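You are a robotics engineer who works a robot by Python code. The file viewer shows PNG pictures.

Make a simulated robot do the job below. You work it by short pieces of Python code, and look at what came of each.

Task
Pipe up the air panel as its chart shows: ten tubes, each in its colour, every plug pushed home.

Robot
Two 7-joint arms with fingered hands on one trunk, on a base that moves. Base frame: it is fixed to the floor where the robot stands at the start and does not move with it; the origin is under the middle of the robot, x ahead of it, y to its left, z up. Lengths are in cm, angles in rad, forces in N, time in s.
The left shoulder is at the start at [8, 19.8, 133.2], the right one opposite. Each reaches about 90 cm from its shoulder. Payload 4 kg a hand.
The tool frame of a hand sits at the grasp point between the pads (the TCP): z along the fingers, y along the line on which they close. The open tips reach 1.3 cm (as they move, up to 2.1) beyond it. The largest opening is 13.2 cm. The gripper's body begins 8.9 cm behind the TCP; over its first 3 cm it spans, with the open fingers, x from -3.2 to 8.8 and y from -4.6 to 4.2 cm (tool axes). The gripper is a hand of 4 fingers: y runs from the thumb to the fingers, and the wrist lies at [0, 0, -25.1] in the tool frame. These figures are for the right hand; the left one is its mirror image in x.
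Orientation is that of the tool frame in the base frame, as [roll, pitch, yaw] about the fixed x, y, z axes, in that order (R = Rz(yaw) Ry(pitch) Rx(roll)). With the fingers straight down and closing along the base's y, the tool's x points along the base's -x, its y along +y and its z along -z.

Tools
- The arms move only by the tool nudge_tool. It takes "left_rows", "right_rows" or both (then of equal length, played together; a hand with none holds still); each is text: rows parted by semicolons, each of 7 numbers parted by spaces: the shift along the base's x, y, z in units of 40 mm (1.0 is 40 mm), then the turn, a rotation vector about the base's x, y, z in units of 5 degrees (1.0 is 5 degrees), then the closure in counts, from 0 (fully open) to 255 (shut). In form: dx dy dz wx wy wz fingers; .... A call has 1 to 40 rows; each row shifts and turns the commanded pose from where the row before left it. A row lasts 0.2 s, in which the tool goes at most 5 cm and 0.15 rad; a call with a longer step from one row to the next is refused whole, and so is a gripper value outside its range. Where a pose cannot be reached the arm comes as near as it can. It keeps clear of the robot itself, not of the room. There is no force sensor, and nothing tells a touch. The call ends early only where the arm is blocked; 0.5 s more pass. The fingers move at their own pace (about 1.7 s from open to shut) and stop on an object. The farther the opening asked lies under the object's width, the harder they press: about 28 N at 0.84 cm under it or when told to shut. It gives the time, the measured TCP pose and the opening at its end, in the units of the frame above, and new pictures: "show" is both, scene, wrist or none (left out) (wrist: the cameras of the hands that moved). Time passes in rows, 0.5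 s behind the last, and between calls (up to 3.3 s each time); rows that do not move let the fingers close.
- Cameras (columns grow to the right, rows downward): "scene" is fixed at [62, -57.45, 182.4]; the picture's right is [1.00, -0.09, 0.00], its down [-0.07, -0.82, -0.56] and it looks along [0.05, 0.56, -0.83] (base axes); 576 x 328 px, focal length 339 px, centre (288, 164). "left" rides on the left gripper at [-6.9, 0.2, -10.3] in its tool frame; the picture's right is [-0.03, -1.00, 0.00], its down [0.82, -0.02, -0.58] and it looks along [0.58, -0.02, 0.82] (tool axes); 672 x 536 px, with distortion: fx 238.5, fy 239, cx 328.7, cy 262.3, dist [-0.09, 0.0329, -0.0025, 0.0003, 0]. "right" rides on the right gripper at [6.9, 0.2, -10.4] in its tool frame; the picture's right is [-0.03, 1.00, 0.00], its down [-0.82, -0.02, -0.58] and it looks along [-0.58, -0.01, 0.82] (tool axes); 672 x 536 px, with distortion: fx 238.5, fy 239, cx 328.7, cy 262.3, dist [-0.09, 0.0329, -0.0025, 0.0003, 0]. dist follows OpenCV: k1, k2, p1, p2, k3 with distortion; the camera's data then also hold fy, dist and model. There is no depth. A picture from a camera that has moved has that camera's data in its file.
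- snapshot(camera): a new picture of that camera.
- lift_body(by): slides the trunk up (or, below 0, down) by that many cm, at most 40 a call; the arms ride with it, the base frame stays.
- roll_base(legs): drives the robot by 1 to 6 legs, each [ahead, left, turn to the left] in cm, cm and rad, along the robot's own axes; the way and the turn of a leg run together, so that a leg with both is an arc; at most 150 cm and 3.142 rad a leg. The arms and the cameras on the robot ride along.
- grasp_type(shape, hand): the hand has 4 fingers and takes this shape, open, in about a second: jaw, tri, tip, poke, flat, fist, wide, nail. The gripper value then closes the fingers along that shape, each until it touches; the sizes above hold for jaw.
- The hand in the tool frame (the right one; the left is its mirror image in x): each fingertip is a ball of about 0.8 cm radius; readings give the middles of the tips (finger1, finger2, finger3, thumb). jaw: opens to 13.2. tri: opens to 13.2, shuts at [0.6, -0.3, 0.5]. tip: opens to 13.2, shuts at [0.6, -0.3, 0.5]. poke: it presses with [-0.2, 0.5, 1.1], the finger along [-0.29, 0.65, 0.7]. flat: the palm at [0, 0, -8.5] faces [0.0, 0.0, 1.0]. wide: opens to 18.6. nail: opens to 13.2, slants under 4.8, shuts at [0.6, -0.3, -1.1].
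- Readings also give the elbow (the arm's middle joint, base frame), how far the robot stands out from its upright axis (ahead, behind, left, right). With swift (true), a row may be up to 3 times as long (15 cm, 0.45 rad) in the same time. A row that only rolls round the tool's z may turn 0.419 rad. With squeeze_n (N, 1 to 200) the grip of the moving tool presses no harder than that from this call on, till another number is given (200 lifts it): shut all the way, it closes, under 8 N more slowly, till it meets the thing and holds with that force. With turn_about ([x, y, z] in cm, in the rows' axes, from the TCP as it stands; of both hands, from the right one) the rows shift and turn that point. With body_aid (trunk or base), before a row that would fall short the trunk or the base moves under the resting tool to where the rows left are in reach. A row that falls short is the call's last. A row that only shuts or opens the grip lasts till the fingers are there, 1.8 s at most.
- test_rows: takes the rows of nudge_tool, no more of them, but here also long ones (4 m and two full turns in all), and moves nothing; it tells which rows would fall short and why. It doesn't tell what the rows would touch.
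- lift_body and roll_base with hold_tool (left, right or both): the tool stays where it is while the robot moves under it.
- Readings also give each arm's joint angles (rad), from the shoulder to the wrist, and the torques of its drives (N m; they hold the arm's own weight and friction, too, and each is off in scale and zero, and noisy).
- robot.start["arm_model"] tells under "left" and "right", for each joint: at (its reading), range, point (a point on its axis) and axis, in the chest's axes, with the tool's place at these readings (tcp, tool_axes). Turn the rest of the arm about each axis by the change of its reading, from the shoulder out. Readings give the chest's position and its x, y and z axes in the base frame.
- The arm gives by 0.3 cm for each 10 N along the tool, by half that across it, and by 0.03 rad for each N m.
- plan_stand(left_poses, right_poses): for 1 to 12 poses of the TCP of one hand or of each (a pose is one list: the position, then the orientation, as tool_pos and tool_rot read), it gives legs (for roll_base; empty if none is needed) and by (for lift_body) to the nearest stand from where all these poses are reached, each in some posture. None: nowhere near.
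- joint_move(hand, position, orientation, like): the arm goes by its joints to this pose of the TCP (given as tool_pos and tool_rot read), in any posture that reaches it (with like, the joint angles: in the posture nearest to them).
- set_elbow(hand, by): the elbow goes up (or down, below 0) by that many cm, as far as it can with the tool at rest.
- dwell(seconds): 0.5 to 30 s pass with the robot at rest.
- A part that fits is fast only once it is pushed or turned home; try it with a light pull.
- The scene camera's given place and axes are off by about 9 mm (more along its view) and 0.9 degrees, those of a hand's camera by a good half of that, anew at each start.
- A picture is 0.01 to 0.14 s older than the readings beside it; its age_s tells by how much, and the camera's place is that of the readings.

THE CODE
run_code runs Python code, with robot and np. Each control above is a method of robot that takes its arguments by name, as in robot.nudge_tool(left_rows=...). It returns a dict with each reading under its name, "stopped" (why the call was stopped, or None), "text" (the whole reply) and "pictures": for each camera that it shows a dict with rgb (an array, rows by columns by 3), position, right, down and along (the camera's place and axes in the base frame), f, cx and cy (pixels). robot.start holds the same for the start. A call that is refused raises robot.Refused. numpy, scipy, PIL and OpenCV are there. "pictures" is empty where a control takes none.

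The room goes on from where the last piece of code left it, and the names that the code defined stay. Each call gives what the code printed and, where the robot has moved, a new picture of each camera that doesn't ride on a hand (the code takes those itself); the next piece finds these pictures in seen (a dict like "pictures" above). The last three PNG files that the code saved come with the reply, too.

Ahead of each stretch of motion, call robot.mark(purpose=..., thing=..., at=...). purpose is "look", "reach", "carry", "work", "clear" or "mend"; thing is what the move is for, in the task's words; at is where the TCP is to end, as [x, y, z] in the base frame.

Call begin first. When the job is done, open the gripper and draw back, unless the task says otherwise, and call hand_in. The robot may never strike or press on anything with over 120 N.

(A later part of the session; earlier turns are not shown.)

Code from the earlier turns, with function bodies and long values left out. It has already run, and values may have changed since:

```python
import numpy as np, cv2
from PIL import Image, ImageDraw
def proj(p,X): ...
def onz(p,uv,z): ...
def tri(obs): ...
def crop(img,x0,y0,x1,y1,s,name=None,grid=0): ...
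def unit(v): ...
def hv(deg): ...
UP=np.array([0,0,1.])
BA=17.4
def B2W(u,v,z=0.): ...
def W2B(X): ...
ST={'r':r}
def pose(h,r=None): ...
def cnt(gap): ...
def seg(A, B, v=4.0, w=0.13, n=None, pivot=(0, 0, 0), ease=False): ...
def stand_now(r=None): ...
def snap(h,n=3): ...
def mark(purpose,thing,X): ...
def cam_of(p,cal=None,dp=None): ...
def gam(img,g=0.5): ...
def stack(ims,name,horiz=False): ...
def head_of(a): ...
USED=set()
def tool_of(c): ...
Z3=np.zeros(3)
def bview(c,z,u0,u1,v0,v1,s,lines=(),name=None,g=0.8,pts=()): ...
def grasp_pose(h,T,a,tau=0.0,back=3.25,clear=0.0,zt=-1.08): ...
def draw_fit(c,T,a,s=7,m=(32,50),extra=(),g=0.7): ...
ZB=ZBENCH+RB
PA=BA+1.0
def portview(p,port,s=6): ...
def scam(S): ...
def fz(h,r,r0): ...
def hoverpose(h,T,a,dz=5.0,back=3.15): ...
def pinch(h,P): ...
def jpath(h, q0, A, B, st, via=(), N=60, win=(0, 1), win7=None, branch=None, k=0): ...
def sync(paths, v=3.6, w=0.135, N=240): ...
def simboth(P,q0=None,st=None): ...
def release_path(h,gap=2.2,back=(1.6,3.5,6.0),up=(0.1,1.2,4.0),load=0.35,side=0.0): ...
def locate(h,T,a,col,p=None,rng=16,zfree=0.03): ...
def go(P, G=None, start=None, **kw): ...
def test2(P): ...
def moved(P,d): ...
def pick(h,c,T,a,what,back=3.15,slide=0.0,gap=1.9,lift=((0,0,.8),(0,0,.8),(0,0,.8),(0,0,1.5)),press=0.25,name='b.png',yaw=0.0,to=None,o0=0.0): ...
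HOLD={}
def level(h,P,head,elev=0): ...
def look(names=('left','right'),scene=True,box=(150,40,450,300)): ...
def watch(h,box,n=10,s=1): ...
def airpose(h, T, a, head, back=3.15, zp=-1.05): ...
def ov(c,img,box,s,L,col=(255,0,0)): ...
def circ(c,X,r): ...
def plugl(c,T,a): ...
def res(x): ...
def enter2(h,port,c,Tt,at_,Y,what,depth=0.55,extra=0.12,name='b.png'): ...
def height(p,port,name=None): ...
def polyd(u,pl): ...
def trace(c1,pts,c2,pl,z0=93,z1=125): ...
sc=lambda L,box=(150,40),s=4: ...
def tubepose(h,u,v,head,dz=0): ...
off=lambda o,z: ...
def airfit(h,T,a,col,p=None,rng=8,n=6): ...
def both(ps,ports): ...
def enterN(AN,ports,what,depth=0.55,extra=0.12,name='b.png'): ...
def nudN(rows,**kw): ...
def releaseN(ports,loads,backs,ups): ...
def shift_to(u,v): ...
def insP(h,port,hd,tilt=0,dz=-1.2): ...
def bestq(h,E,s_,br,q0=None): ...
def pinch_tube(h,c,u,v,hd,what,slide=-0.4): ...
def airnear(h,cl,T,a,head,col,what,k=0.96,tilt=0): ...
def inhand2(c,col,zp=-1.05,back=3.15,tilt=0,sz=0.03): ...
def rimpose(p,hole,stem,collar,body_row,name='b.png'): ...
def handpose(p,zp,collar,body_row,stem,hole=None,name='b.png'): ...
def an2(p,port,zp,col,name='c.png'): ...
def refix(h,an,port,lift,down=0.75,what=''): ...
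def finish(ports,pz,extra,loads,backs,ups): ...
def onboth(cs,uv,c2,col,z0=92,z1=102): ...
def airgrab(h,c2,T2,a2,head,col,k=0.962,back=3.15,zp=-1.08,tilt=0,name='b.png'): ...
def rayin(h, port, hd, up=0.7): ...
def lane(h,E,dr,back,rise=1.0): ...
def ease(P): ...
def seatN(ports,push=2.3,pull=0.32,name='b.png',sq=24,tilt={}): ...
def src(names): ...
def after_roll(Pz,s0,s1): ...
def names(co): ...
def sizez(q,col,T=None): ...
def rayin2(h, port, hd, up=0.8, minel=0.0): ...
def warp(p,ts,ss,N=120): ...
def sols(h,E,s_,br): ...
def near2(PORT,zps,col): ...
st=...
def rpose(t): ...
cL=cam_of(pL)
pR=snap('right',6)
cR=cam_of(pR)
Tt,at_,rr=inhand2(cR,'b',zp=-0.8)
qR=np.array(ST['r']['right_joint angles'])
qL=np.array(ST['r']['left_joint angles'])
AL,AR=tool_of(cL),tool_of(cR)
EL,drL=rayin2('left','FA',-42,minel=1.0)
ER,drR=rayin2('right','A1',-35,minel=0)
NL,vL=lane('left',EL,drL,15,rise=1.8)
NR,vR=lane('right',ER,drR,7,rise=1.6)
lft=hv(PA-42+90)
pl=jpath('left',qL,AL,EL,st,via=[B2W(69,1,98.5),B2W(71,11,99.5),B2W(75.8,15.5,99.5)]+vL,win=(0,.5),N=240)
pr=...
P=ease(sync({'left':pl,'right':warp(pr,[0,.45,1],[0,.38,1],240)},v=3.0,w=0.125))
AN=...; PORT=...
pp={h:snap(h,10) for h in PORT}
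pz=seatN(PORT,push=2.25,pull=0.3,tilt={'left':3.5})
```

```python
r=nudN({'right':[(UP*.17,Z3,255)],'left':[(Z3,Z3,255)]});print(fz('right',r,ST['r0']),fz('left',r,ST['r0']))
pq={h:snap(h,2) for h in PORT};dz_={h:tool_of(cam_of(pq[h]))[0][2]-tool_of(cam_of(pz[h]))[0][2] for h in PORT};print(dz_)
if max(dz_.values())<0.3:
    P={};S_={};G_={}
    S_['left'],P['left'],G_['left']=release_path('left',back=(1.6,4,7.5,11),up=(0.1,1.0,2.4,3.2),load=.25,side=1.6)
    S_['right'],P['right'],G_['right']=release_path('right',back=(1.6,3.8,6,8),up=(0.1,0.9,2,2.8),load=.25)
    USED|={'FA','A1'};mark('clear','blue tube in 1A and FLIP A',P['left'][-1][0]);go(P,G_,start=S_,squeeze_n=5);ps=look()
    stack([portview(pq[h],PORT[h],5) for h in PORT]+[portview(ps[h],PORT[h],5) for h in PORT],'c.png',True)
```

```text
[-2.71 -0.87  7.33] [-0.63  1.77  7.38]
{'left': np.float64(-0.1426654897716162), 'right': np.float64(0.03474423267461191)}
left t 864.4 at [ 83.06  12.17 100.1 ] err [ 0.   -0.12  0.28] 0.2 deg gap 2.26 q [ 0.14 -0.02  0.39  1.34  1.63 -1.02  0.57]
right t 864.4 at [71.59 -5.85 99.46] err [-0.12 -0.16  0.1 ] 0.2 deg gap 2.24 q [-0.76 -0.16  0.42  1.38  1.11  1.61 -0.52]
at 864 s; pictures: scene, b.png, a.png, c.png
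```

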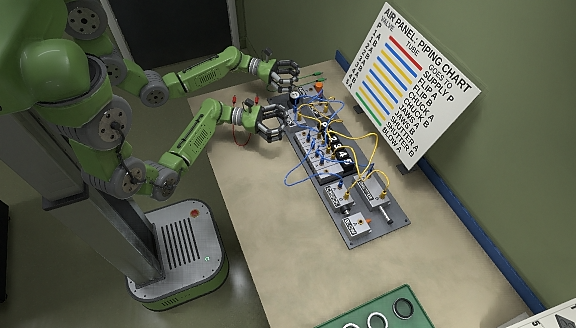

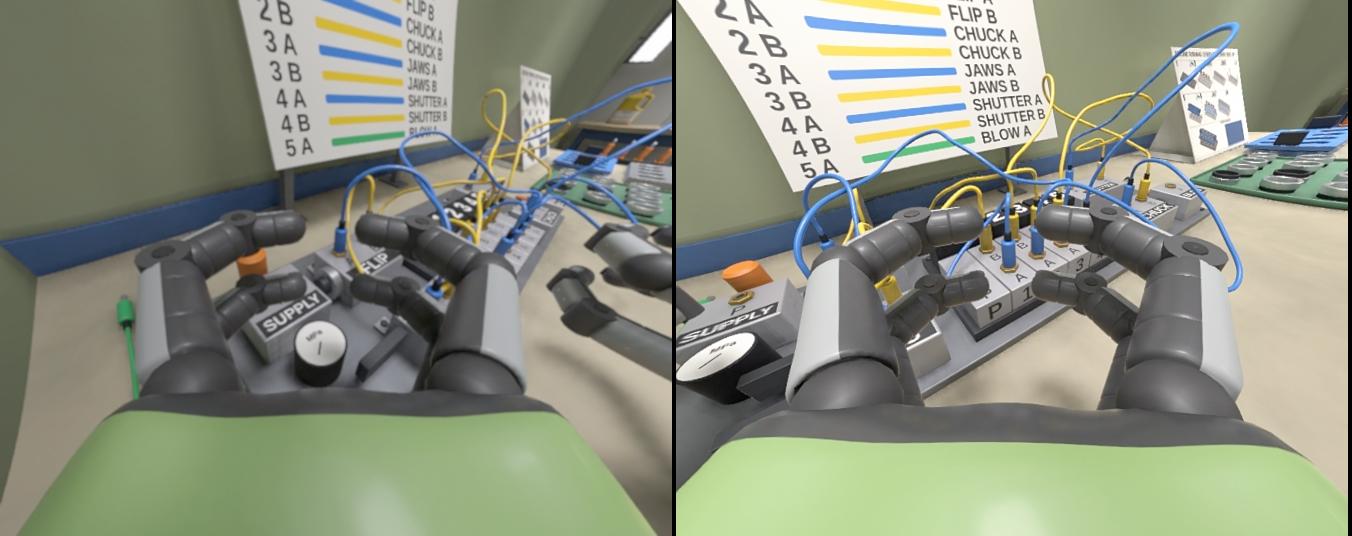

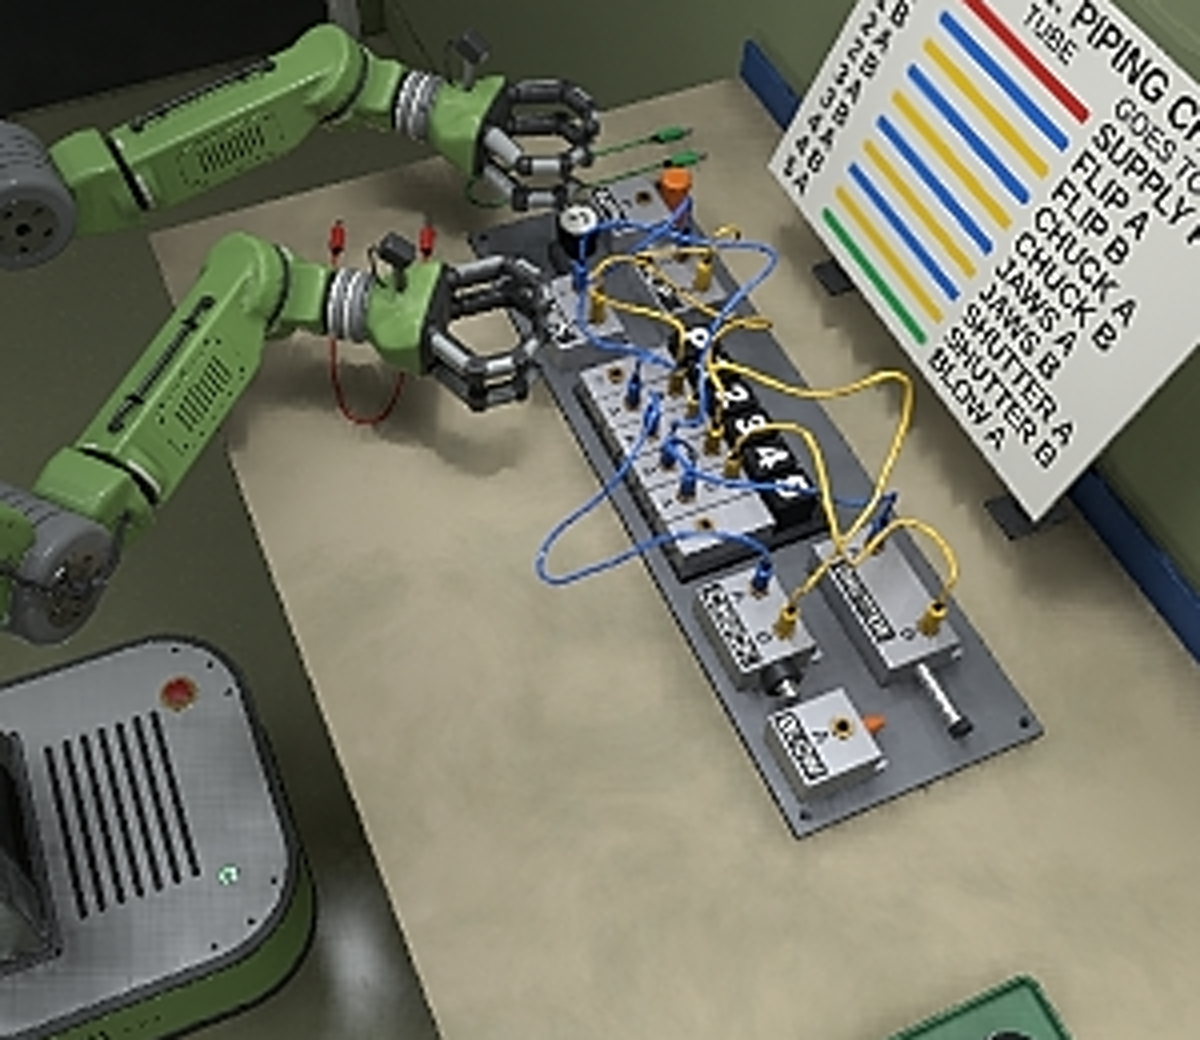

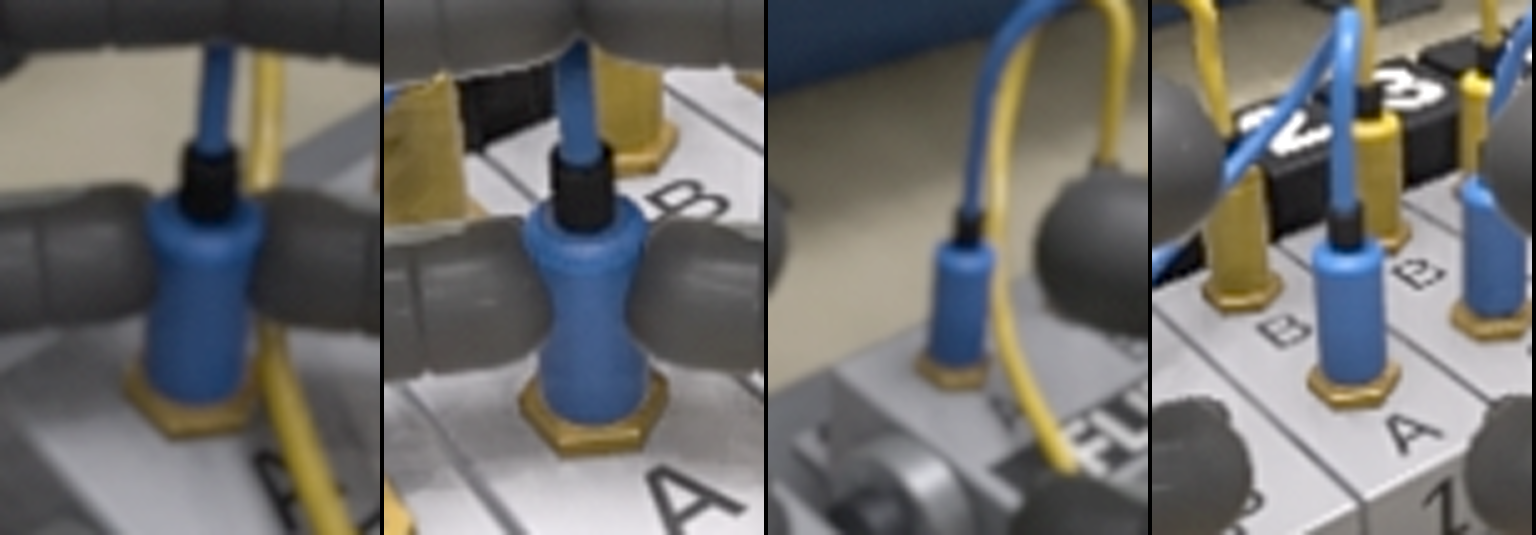

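```python
S=snap('scene',4);cs=scam(S);bview(cs,ZB,50,100,-4,30,18,g=.9,name='c.png')
for nm,(t_,c_) in {'near':((336,221),(337,255)),'far':((428,221),(426,257))}.items():
    T_,C_=onz(cs,sc([t_])[0],ZB),onz(cs,sc([c_])[0],ZB);print(nm,W2B(T_),head_of(T_-C_)-BA)
st=stand_now();qR=np.array(ST['r']['right_joint angles']);qL=np.array(ST['r']['left_joint angles']);AL,AR=pose('left'),pose('right')
WR=level('right',B2W(69,-9,99.5),-11,4);U=level('left',B2W(66,8.5,133.5),-30,31)
for Tb,ab in ((B2W(61,22.8,ZB),hv(BA+70)),(B2W(69.6,20,ZB),hv(BA+66))):
    H=hoverpose('left',Tb,ab,dz=4.3);G=grasp_pose('left',Tb,ab,back=3.15);G4=moved(G,UP*3.9);print('=====')
    pl=jpath('left',qL,AL,H,st,via=[(pinch('left',AL)+pinch('left',H))/2+B2W(-1.5,1,2)]);pr=jpath('right',qR,AR,WR,st)
    P=ease(sync({'left':pl,'right':pr}));q1=simboth(P);q2=simboth({'left':seg(H,G,v=1)},q1)
pl=jpath('left',q2['left'],G4,moved(U,-UP*10),st,via=[B2W(66.5,14,104),B2W(66,10,114)],win=(.08,1));Pq=sync({'left':pl});Pq['left']+=seg(moved(U,-UP*10),U,v=1.1);Pq['right']=[WR]*len(Pq['left']);q3=simboth(Pq,q2,st)
Gr=level('right',B2W(70,6,96.9),4,0);f_=hv(BA+4)
pr=jpath('right',q3['right'],WR,Gr,st,via=[B2W(65,-1,97.5),pinch('right',Gr)-f_*5.5],win=(0,.6));Pq=sync({'right':pr});Pq['left']=[U]*len(Pq['right']);q4=simboth(Pq,q3,st)
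```

```text
near [61.59 24.96 88.6 ] 74.08910364024374
far [70.03 21.76 88.6 ] 68.48187898676343
=====
 left 15 err 0.01 end [-0.14 -0.4   1.05  1.41  1.29 -2.85  1.08] margin [1.63 0.75 0.6  0.94 1.28 0.   1.89] minJ6 1.19 step 0.17
    over bench, panel [4.  3.8]
 right 15 err 0.00 end [-0.52 -0.58  0.52  1.79  1.63  0.87 -0.55] margin [1.12 0.57 0.89 0.77 1.24 1.31 2.46] minJ6 0.87 step 0.06
    over bench, panel [ 6.5 99. ]
  arms gap min 9.3 at 0, end 11.4; plugs apart max 30.9
 left 5 err 0.00 end [-0.14 -0.29  0.75  1.55  1.14 -2.69  0.93] margin [1.72 0.78 0.68 1.02 1.6  0.04 1.95] minJ6 2.69 step 0.07
    over bench, panel [-0.3 99. ]
  arms gap min 11.4 at 0, end 11.8
=====
 left 16 err 0.00 end [-0.18  0.02  0.78  1.24  1.21 -2.77  0.96] margin [1.65 1.11 0.87 1.11 1.27 0.09 2.03] minJ6 1.18 step 0.15
    over bench, panel [4.  2.5]
 right 16 err 0.02 end [-0.52 -0.58  0.52  1.79  1.63  0.87 -0.55] margin [1.12 0.57 0.89 0.77 1.24 1.31 2.46] minJ6 0.87 step 0.06
    over bench, panel [ 6.4 99. ]
  arms gap min 8.7 at 14, end 8.9; plugs apart max 26.9
 left 5 err 0.02 end [-0.18  0.08  0.55  1.33  1.04 -2.57  0.8 ] margin [1.69 1.18 0.93 1.23 1.69 0.13 2.07] minJ6 2.57 step 0.05
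    over bench, panel [-0.3 -1.8]
  arms gap min 8.8 at 2, end 8.9
 left 24 err 0.01 end [-0.19 -0.13  1.63  1.43  1.26 -2.46  2.45] margin [1.64 0.84 0.03 0.74 1.61 0.08 0.55] minJ6 2.22 step 0.25
    over bench, panel [ 6.5 99. ]
 right 24 err 0.00 end [-0.52 -0.58  0.52  1.79  1.63  0.87 -0.55] margin [1.35 0.57 0.97 0.77 1.24 1.99 2.46] minJ6 0.87 step 0.00
    over bench, panel [ 8.8 99. ]
  arms gap min 8.8 at 0, end 18.8; plugs apart max 38.4
 right 7 err 0.00 end [-0.77 -0.34  0.4   1.58  1.43  0.82 -0.32] margin [1.02 0.54 0.85 0.75 1.28 2.   2.51] minJ6 0.82 step 0.09
    over bench, panel [ 5.4 99. ]
 left 7 err 0.00 end [-0.19 -0.13  1.63  1.43  1.26 -2.46  2.45] margin [1.67 1.02 0.03 1.13 1.61 0.4  0.55] minJ6 2.46 step 0.00
    over bench, panel [24.4 99. ]
  arms gap min 15.1 at 5, end 15.2; plugs apart max 37.9
at 864 s; pictures: c.png
```

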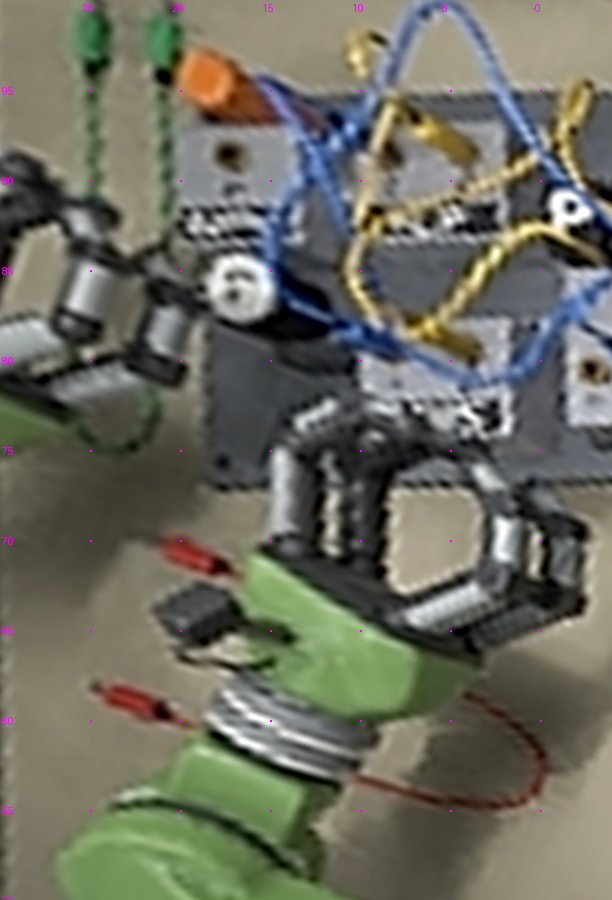

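```python
Tb,ab=B2W(70,21.5,ZB),hv(BA+68);H=hoverpose('left',Tb,ab,dz=4.0);G=grasp_pose('left',Tb,ab,back=3.15)
pl=jpath('left',qL,AL,H,st,via=[B2W(74.5,17.5,97)]);pr=jpath('right',qR,AR,WR,st)
P=ease(sync({'left':pl,'right':warp(pr,[0,.6,1],[0,1,1])}));q1=simboth(P)
if test2(P):
    mark('reach','red tube for P to SUPPLY P',G[0]);go(P,{'left':cnt(1.9)})
    p=snap('left',4);c,T,a=locate('left',Tb,ab,'r',p=p,rng=16)
    stack([draw_fit(c,T,a,s=5,m=(60,53)),Image.fromarray(gam(p['rgb'],.7).astype(np.uint8))],'b.png',True)
```

```text
left 16 err 0.00 end [-0.14  0.03  0.75  1.24  1.19 -2.74  0.94] margin [1.63 1.13 0.87 1.15 1.27 0.11 2.05] minJ6 1.18 step 0.16
    over bench, panel [3.7 1.3]
 right 16 err 0.01 end [-0.52 -0.58  0.52  1.79  1.62  0.87 -0.54] margin [1.13 0.57 0.9  0.77 1.24 1.35 2.46] minJ6 0.87 step 0.11
    over bench, panel [ 6.6 99. ]
  arms gap min 10.0 at 0, end 10.2; plugs apart max 28.4
['every row is in reach']
left t 868.2 at [67.79 16.97 91.53] err [-0.36  0.06 -0.14] 0.1 deg gap 1.91 q [-0.14 -0.01  0.83  1.2   1.14 -2.69  0.9 ]
right t 868.2 at [ 70.22  -9.03 101.34] err [0.12 0.18 0.11] 0.2 deg gap 2.24 q [-0.52 -0.57  0.51  1.8   1.63  0.87 -0.55]
left plug tip [69.9  21.21 88.57] head 66.9 [ 0.94  0.43 -0.11 -0.01  0.23 -0.18]
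at 868 s; pictures: scene, b.png
```

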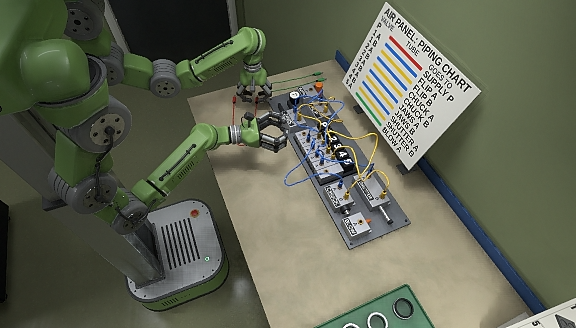

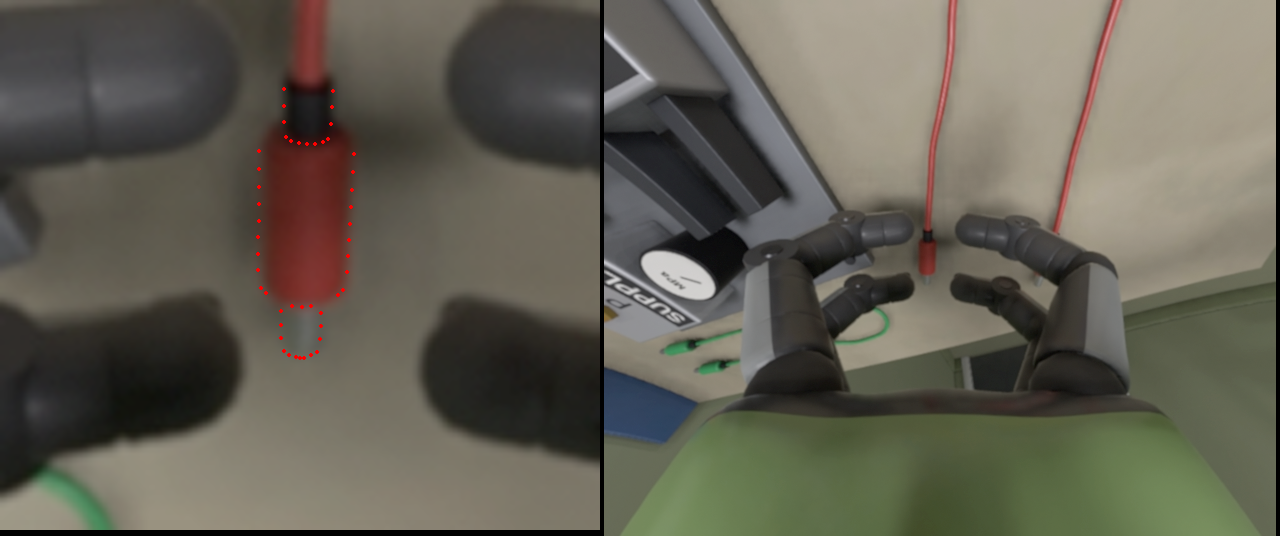

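```python
c,Tt,at_=pick('left',c,T,a,'red tube for P to SUPPLY P',gap=1.91,to=U[0])
```

```text
left t 870.8 at [68.16 16.62 87.8 ] err [ 0.2  -0.04  0.38] 0.5 deg gap 0.46 q [-0.14  0.04  0.65  1.25  0.99 -2.5   0.73]
 tq [1.74, 10.92, 8.3, 4.34, -0.01, -0.23, 0.05] tips [[-1.79, 0.86, -1.04], [1.82, 1.37, -1.11], [1.82, -1.48, -1.02], [-1.81, -0.79, -1.05]]
left t 872.1 None at B [68.22 16.82 91.28] gap 0.32 tq [1.7, 14.18, 11.33, 6.14, 0.04, -0.08, 0.05]
 tips [[-1.79, 0.54, -1.07], [1.85, 1.03, -1.14], [1.84, -1.32, -1.08], [-1.79, -0.95, -1.09]]
 in hand [ 4.84 -0.16 -0.85] [ 1.   -0.02  0.03] [ 0.23  0.48  0.08 -0.    0.08  0.01]
at 872 s; pictures: scene, b.png
```

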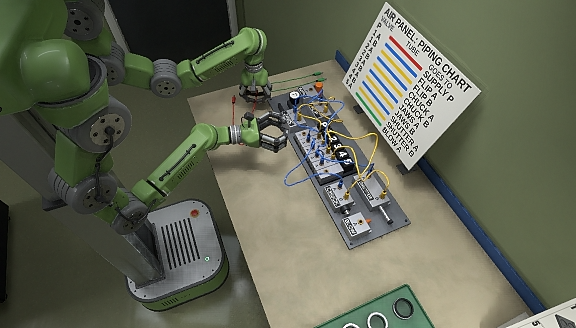

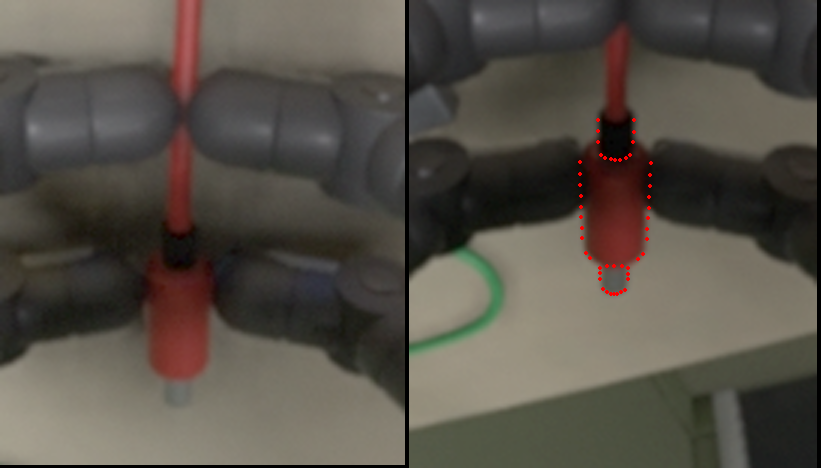

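```python
qL=np.array(ST['r']['left_joint angles']);A=tool_of(c)
U=level('left',B2W(64.5,9.5,133.5),-30,31);U0=moved(U,-UP*12)
pl=jpath('left',qL,A,U0,st,via=[B2W(67,14.5,103),B2W(65.5,11,113)],win=(.08,1))
P=sync({'left':pl},v=3.2,w=0.14);P['left']+=seg(U0,U,v=1.0);P=ease(P);qe=simboth(P)
if test2(P):
    mark('carry','red tube for P to SUPPLY P',U[0]);go(P,start={'left':A});ps=look()
```

```text
left 27 err 0.01 end [-0.16 -0.19  1.66  1.48  1.32 -2.51  2.49] margin [1.68 0.66 0.   0.7  1.54 0.2  0.51] minJ6 2.09 step 0.10
    over bench, panel [5.9 5.1]
  arms gap min 8.8 at 1, end 19.2
['every row is in reach']
left t 878.0 at [ 65.96   8.53 134.37] err [-0.09 -0.08 -0.16] 0.3 deg gap 0.27 q [-0.16 -0.14  1.61  1.52  1.39 -2.58  2.55]
at 880 s; pictures: scene, b.png, a.png
```

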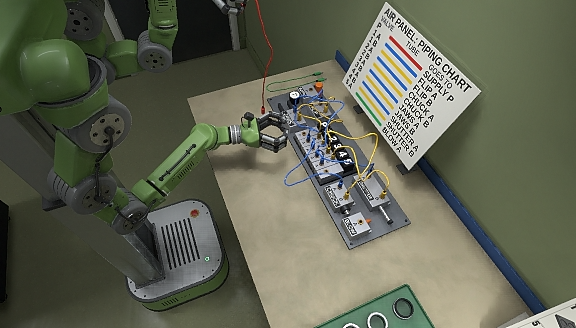

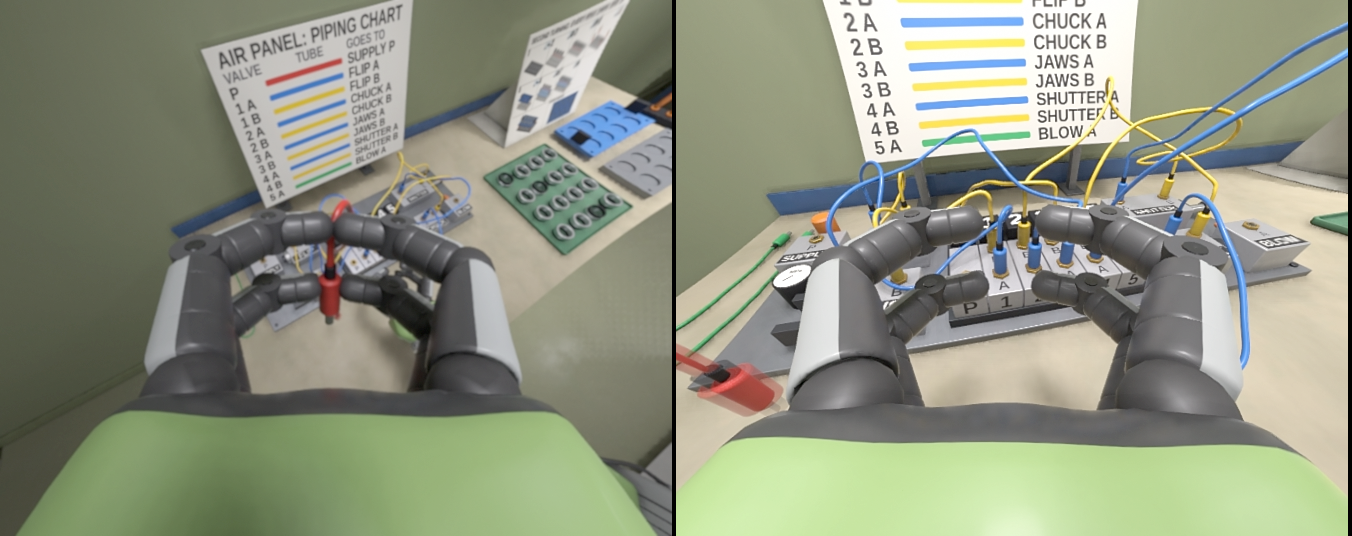

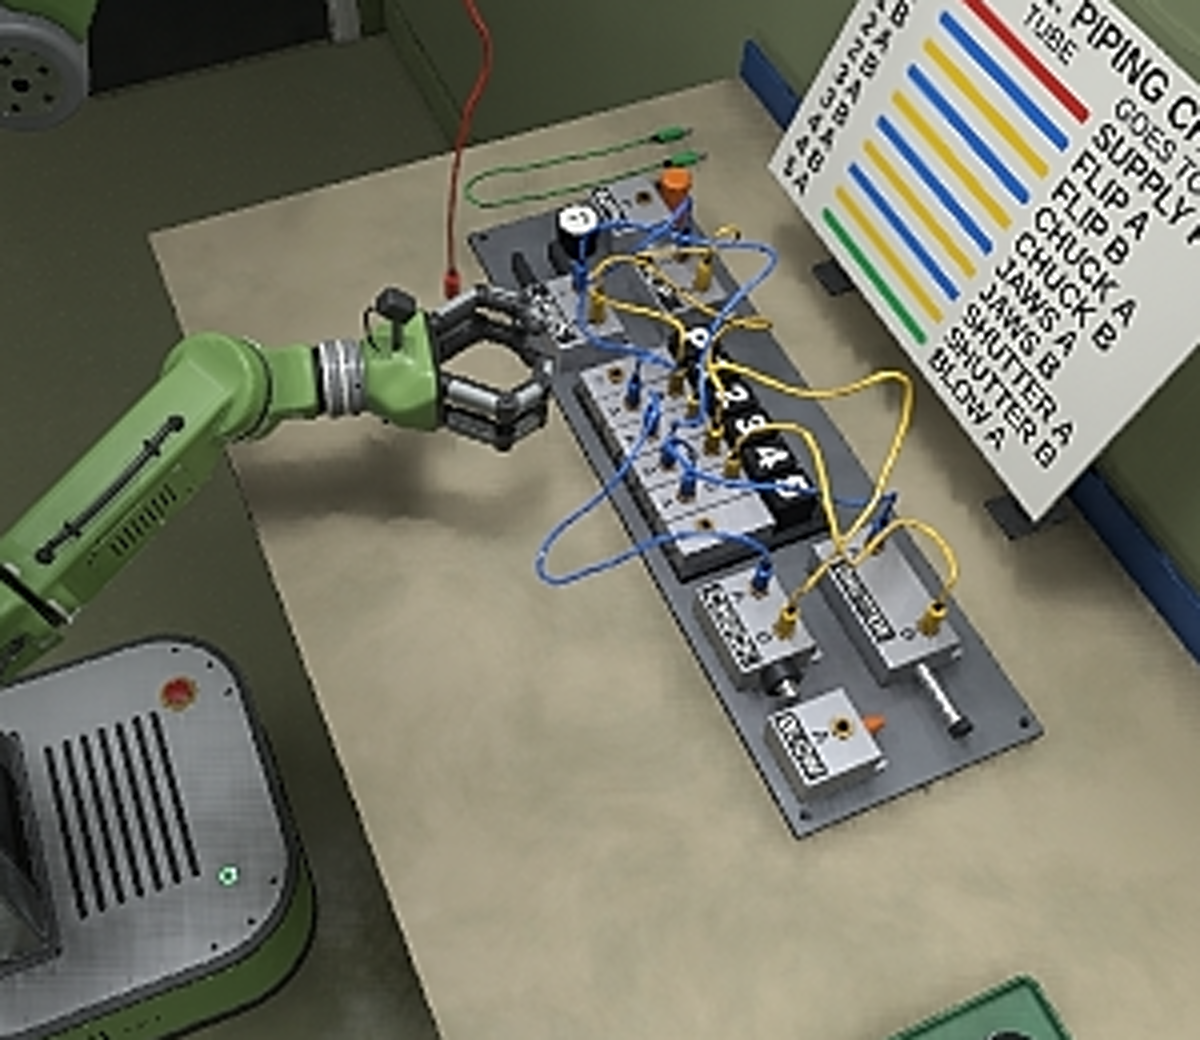

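```python
S=snap('scene',16);cs=scam(S);p=snap('right',12);cR=cam_of(p)
im=np.asarray(S['rgb'],float)[100:118,255:273];w_=np.clip(im[...,0]-im[...,1]-22,0,None);yy,xx=np.mgrid[100:118,255:273];uv=((w_*xx).sum()/w_.sum(),(w_*yy).sum()/w_.sum())
stack([crop(S['rgb'],250,92,280,122,14,grid=5),crop(gam(p['rgb'],.8),0,320,140,440,4,grid=10)],'a.png',True);print(uv,[(W2B(onz(cs,uv,z)),proj(cR,onz(cs,uv,z))) for z in (95,96.5,98,99.5)])
```

```text
(np.float64(263.46019108280257), np.float64(109.54936305732484)) [(array([67.96,  7.41, 95.  ]), array([ 53.25, 397.67])), (array([67.52,  6.03, 96.5 ]), array([ 53.55, 390.08])), (array([67.07,  4.66, 98.  ]), array([ 53.85, 380.88])), (array([66.63,  3.29, 99.5 ]), array([ 54.14, 369.52]))]
at 887 s; pictures: a.png
```

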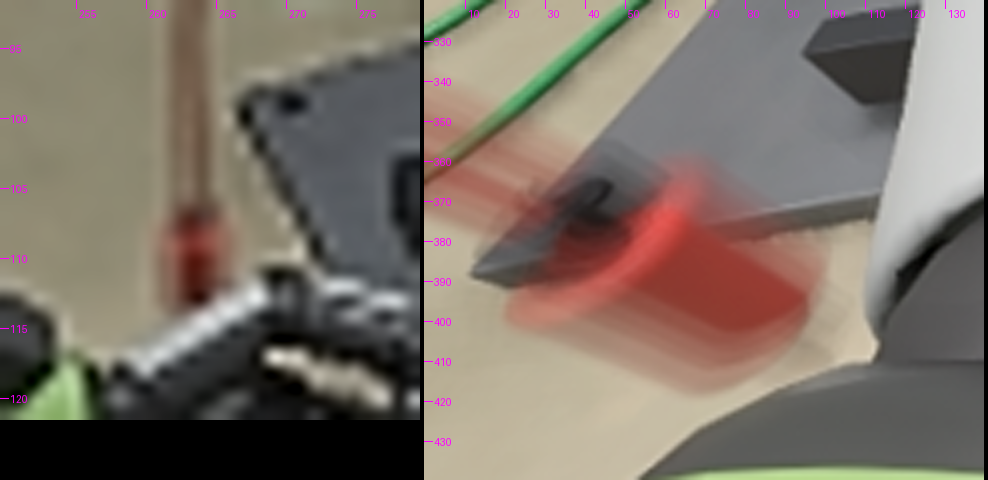

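```python
Mt=tri([(cR,(62,390)),(cs,(263.4,110))]);print(W2B(Mt[0]),Mt[1]);T1=Mt[0]-UP*2.5
qR=np.array(ST['r']['right_joint angles']);Gr=airpose('right',T1,-UP,0);f_=hv(BA+0);N1=moved(Gr,-f_*5)
pr=jpath('right',qR,pose('right'),N1,st,via=[B2W(64,-3.5,98),pinch('right',N1)-f_*.3+hv(BA-90)*3.5]);P=ease(sync({'right':pr}));simboth(P)
print([W2B(pinch('right',x)) for x in P['right']])
if test2(P):
    mark('reach','second red plug, for port P',Gr[0]);go(P)
    ST['r']=robot.dwell(seconds=28)
    fr=watch('right',(290,180,390,300),n=6,s=2)
    cl,T2,a2,p=airfit('right',T1,-UP,'r',n=10,rng=14);o=np.array(cl['position']);M2=T2-a2*2.5;print(W2B(T2),W2B(a2))
    S=snap('scene',8);cs=scam(S)
    stack([ov(cs,gam(S['rgb'],.8),(250,98,274,122),14,plugl(cs,o+(M2-o)*k_+a2*2.5,a2)) for k_ in (.96,.985,1.01)]+[draw_fit(cl,T2,a2,s=4,m=(35,42))],'a.png',True)
```

```text
[67.47  5.82 96.41] [array([-2.6,  0.7]), array([0.2, 0.2])]
 right 6 err 0.00 end [-1.01 -0.46  0.42  1.66  1.28  1.19 -0.39] margin [0.86 0.52 0.87 0.73 1.3  1.67 2.48] minJ6 0.93 step 0.11
    over bench, panel [ 5.5 99. ]
  arms gap min 13.2 at 5, end 13.2
[array([66.48, -6.69, 98.84]), array([64.36, -4.08, 98.13]), array([62.88, -1.06, 97.46]), array([62.22,  2.31, 97.07]), array([62.44,  4.6 , 97.05]), array([62.52,  5.82, 97.06])]
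['every row is in reach']
right t 888.6 at [63.53  5.79 98.82] err [ 0.01 -0.03 -0.04] 0.3 deg gap 2.24 q [-1.02 -0.46  0.42  1.66  1.27  1.19 -0.39]
[67.13  5.72 93.8 ] [-0.12  0.05 -0.99]
at 917 s; pictures: scene, b.png, a.png
```

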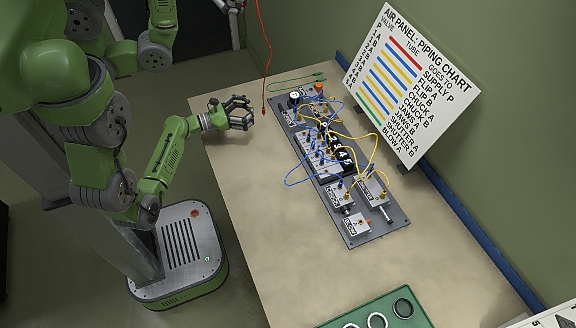

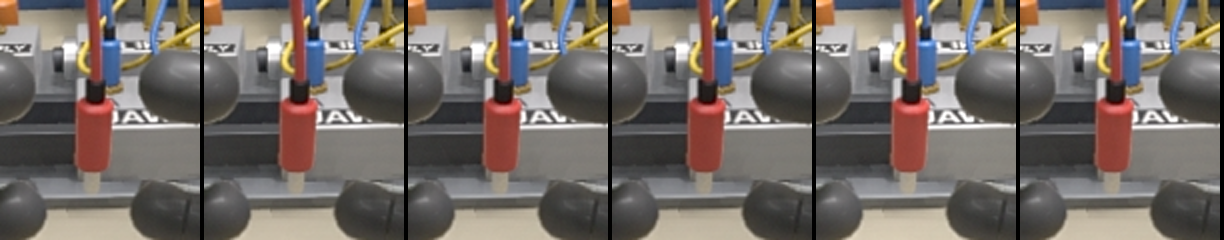

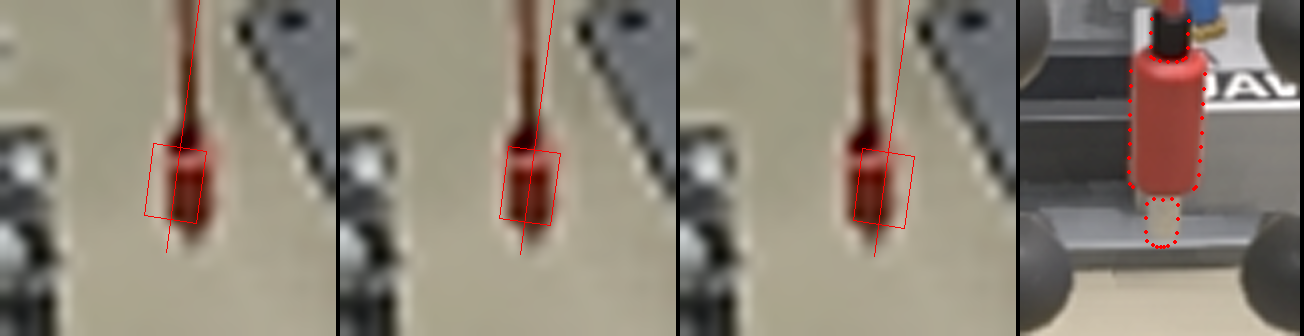

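```python
cF,TF,aF=cl,T2,a2;a2=unit(a2-UP*.6);T2=M2+a2*2.5
c2,T2,a2=airnear('right',cl,T2,a2,0,'r','second red plug, for port P',k=0.988)
o=np.array(c2['position']);M2=T2-a2*2.5
Mt=tri([(cF,proj(cF,TF-aF*2.5)),(c2,proj(c2,M2))]);print('parallax',W2B(Mt[0]),Mt[1],'k',np.linalg.norm(Mt[0]-o)/np.linalg.norm(M2-o))
Ms=tri([(cs,(263.55,111.0)),(c2,proj(c2,M2))]);print('scene',W2B(Ms[0]),Ms[1],'k',np.linalg.norm(Ms[0]-o)/np.linalg.norm(M2-o))
```

```text
['every row is in reach']
right t 917.9 at [66.63  5.31 99.04] err [ 0.04 -0.25  0.25] 0.2 deg gap 2.24 q [-0.92 -0.43  0.45  1.64  1.39  1.08 -0.42]
axis [-0.04  0.04 -1.  ] size [67.24  5.57 93.84] first [67.16  5.64 93.89] k for first 0.981
parallax [67.54  5.54 96.19] [array([0.9, 0.2]), array([-1. , -0.2])] k 1.0050324923273855
scene [67.34  5.48 96.36] [array([-0. ,  0.1]), array([-0.2, -0.3])] k 0.9867572420229977
at 918 s; pictures: scene, b.png
```

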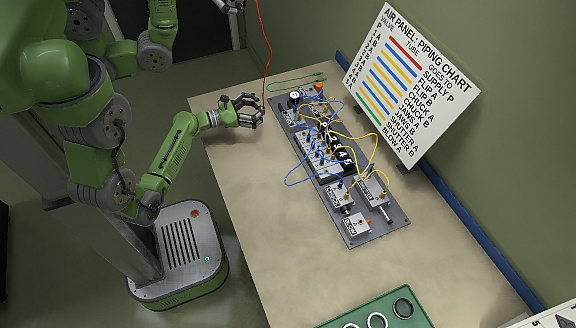

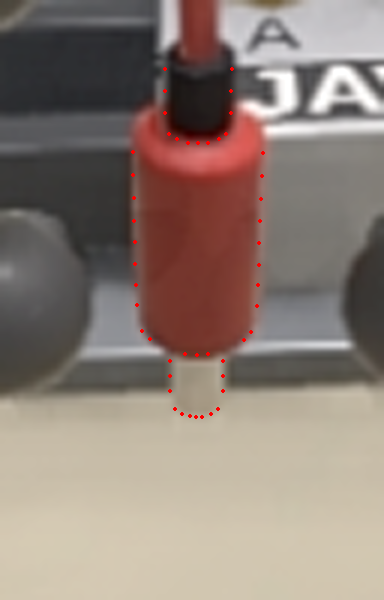

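```python
p=airgrab('right',c2,T2,a2,0,'r',k=0.995,zp=-0.8);print(*sizez(p,'r'))
```

```text
right t 920.3 at [68.45  5.58 98.68] err [ 0.18  0.16 -0.02] 0.3 deg gap 0.27 q [-0.86 -0.38  0.44  1.6   1.4   1.   -0.37]
[[1.74, 0.71, -1.0], [-1.73, 1.17, -1.14], [-1.79, -1.19, -1.09], [1.76, -0.89, -1.05]]
[-4.92 -0.06 -1.31] [-1.   -0.03 -0.08] [ 0.28  0.17 -0.34  0.1  -0.19  0.05]
[-1.72  0.02 -1.11] [-1.   -0.03 -0.08] [ 0.3   0.23 -0.33  0.1  -0.15  0.03]
at 921 s; pictures: scene, b.png
```

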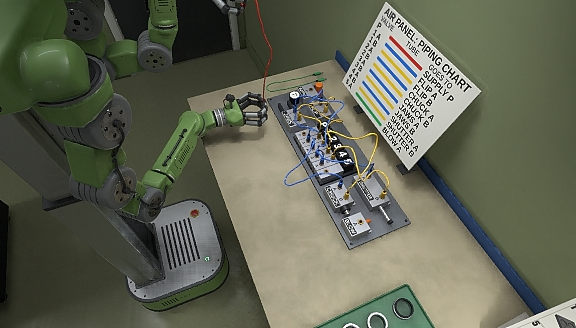

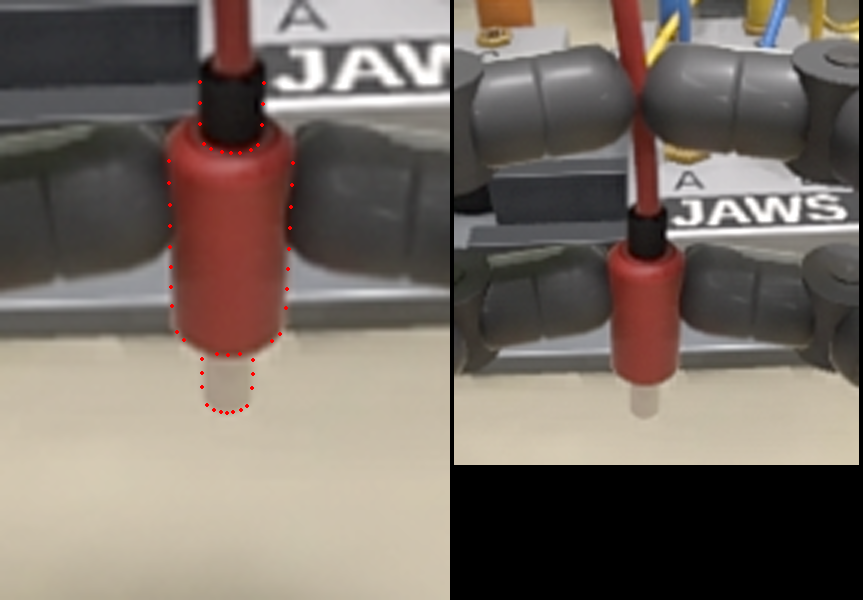

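```python
pR=snap('right',8);cR=cam_of(pR);pL=snap('left',8);cL=cam_of(pL)
Tt,at_,rr=inhand2(cR,'r',zp=-1.0);HOLD['right']=(Tt,at_);print(Tt,at_,rr)
print(*sizez(pL,'r'));Tt,at_,rr=inhand2(cL,'r',zp=-0.65);HOLD['left']=(Tt,at_);print(Tt,at_,rr)
stack([draw_fit(c_,tool_of(c_)[0]+tool_of(c_)[1]@HOLD[h][0],tool_of(c_)[1]@HOLD[h][1],s=6,m=(40,50)) for h,c_ in (('left',cL),('right',cR))],'b.png',True)
qR=np.array(ST['r']['right_joint angles']);qL=np.array(ST['r']['left_joint angles']);AL,AR=tool_of(cL),tool_of(cR)
EL,drL=rayin2('left','SU',-27,minel=1.0);ER,drR=rayin2('right','P',-26,minel=0)
NL,vL=lane('left',EL,drL,10,rise=1.8);NR,vR=lane('right',ER,drR,7,rise=1.5);rg=hv(PA-26-90)
pl=jpath('left',qL,AL,EL,st,via=[B2W(69,14,121),B2W(75,18,107),pinch('left',NL)+UP*1.2]+vL[1:],win=(0,.72),N=240)
pr=jpath('right',qR,AR,ER,st,via=[B2W(68,0,97.8),pinch('right',NR)+rg*1.2,vR[1]+rg*.5,vR[2]],win=(0,.6),N=240)
P=ease(sync({'left':pl,'right':warp(pr,[0,.45,.75,1],[0,.55,.65,1],240)},v=3.0,w=0.125));qe=simboth(P)
for a_,b_ in zip(P['left'],P['right']): print(W2B(pinch('left',a_)),W2B(pinch('right',b_)),'%.0f'%np.linalg.norm(pinch('left',a_)-pinch('right',b_)))
ok=test2(P)
```

```text
[-4.97 -0.06 -1.28] [-1.   -0.03 -0.09] [ 0.31  0.12 -0.35  0.1  -0.24  0.11]
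[ 2.25 -0.14 -0.36] [ 1.   -0.02 -0.05] [-0.1   0.09 -0.12 -0.28  0.35 -0.01]
[ 5.13 -0.19 -0.68] [ 1.   -0.02 -0.01] [ 0.04  0.23  0.02 -0.29  0.36  0.01]
 left 18 err 0.01 end [ 0.02  0.17  0.16  1.29  1.58 -0.56  0.26] margin [1.56 0.86 0.17 0.7  1.23 0.38 0.59] minJ6 0.56 step 0.21
    over bench, panel [5.8 1.1]
 right 18 err 0.02 end [-0.59 -0.1   0.39  1.33  1.27  1.2  -0.41] margin [1.02 0.74 0.84 0.94 1.48 1.65 2.58] minJ6 1.03 step 0.06
    over bench, panel [5.4 0.8]
  arms gap min 9.3 at 17, end 9.3; plugs apart max 34.4
[ 65.31  10.54 130.84] [67.3   4.35 97.09] 34
[ 66.25  11.51 128.23] [67.38  3.01 97.31] 32
[ 67.23  12.45 125.6 ] [67.59  1.64 97.53] 30
[ 68.24  13.36 122.96] [67.88  0.4  97.73] 28
[ 69.27  14.22 120.32] [68.27 -0.85 97.94] 27
[ 70.3   15.11 117.73] [68.8  -2.23 98.17] 26
[ 71.34  15.99 115.17] [69.51 -3.4  98.35] 26
[ 72.41  16.8  112.63] [70.06 -3.9  98.42] 25
[ 73.54  17.47 110.08] [70.33 -4.04 98.43] 25
[ 74.74  17.94 107.53] [70.65 -4.13 98.43] 24
[ 75.96  18.19 104.98] [70.94 -4.22 98.43] 24
[ 77.24  18.31 102.5 ] [71.24 -4.3  98.42] 24
[ 78.96  18.13 100.36] [71.93 -4.48 98.41] 24
[81.42 17.13 99.56] [73.61 -4.89 98.37] 23
[83.89 15.85 99.18] [74.93 -5.22 98.26] 23
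[86.32 14.63 98.54] [76.29 -5.56 97.82] 23
[87.63 13.98 97.62] [76.92 -5.8  97.25] 23
[88.37 13.63 97.1 ] [77.27 -5.93 96.93] 22
['every row is in reach']
at 930 s; pictures: scene, b.png
```

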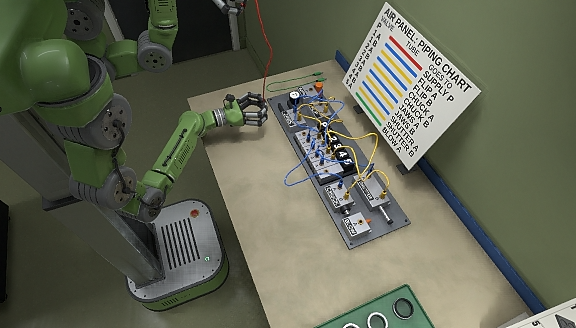

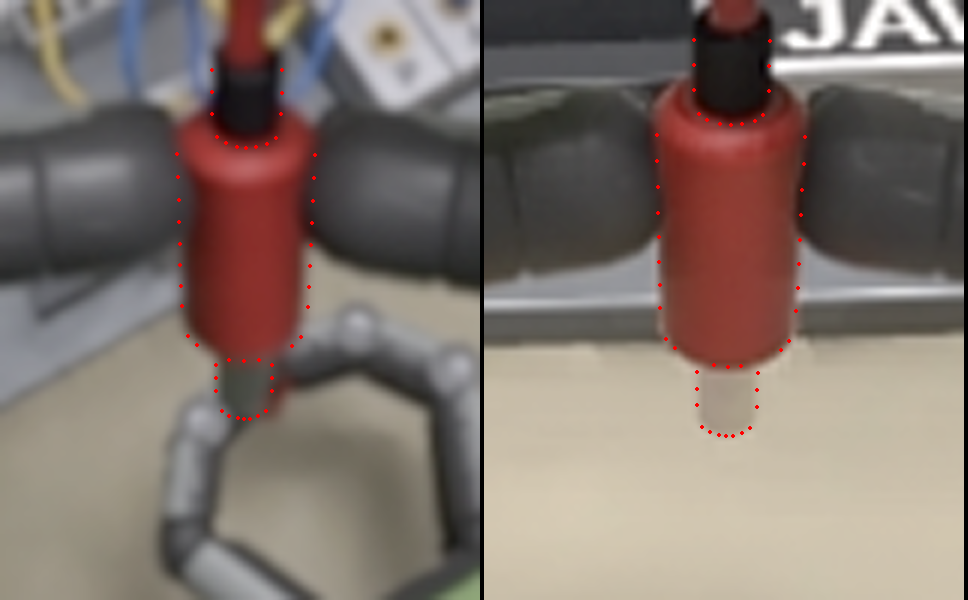

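```python
mark('carry','red tube for P to SUPPLY P',EL[0]);go(P,start={'left':AL,'right':AR})
PORT={'left':'SU','right':'P'};ps,AN=near2(PORT,{'left':-0.72,'right':-1.0},'r')
```

```text
left t 934.4 at [89.37 13.16 98.75] err [ 0.09  0.01 -0.14] 0.5 deg gap 0.27 q [ 0.03  0.14  0.22  1.26  1.57 -0.56  0.28]
right t 934.4 at [78.07 -6.13 98.48] err [-0.13  0.18 -0.25] 0.2 deg gap 0.28 q [-0.6  -0.11  0.42  1.3   1.26  1.21 -0.4 ]
tip in tool [ 5.04 -0.13 -0.62] axis [ 1.   -0.    0.03] res None
 port seen [ 0.19 -0.09] 0.94 others [] | tip-port fwd -0.54 left 0.20 up 0.75 | lean fwd 0.5 left 0.3
tip in tool [-4.96 -0.08 -1.29] axis [-1.   -0.03 -0.09] res None
 port seen [-0.   -0.07] 0.93 others [] | tip-port fwd -0.77 left 0.25 up 0.55 | lean fwd -5.2 left 0.3
at 934 s; pictures: scene, c.png, b.png, a.png
```

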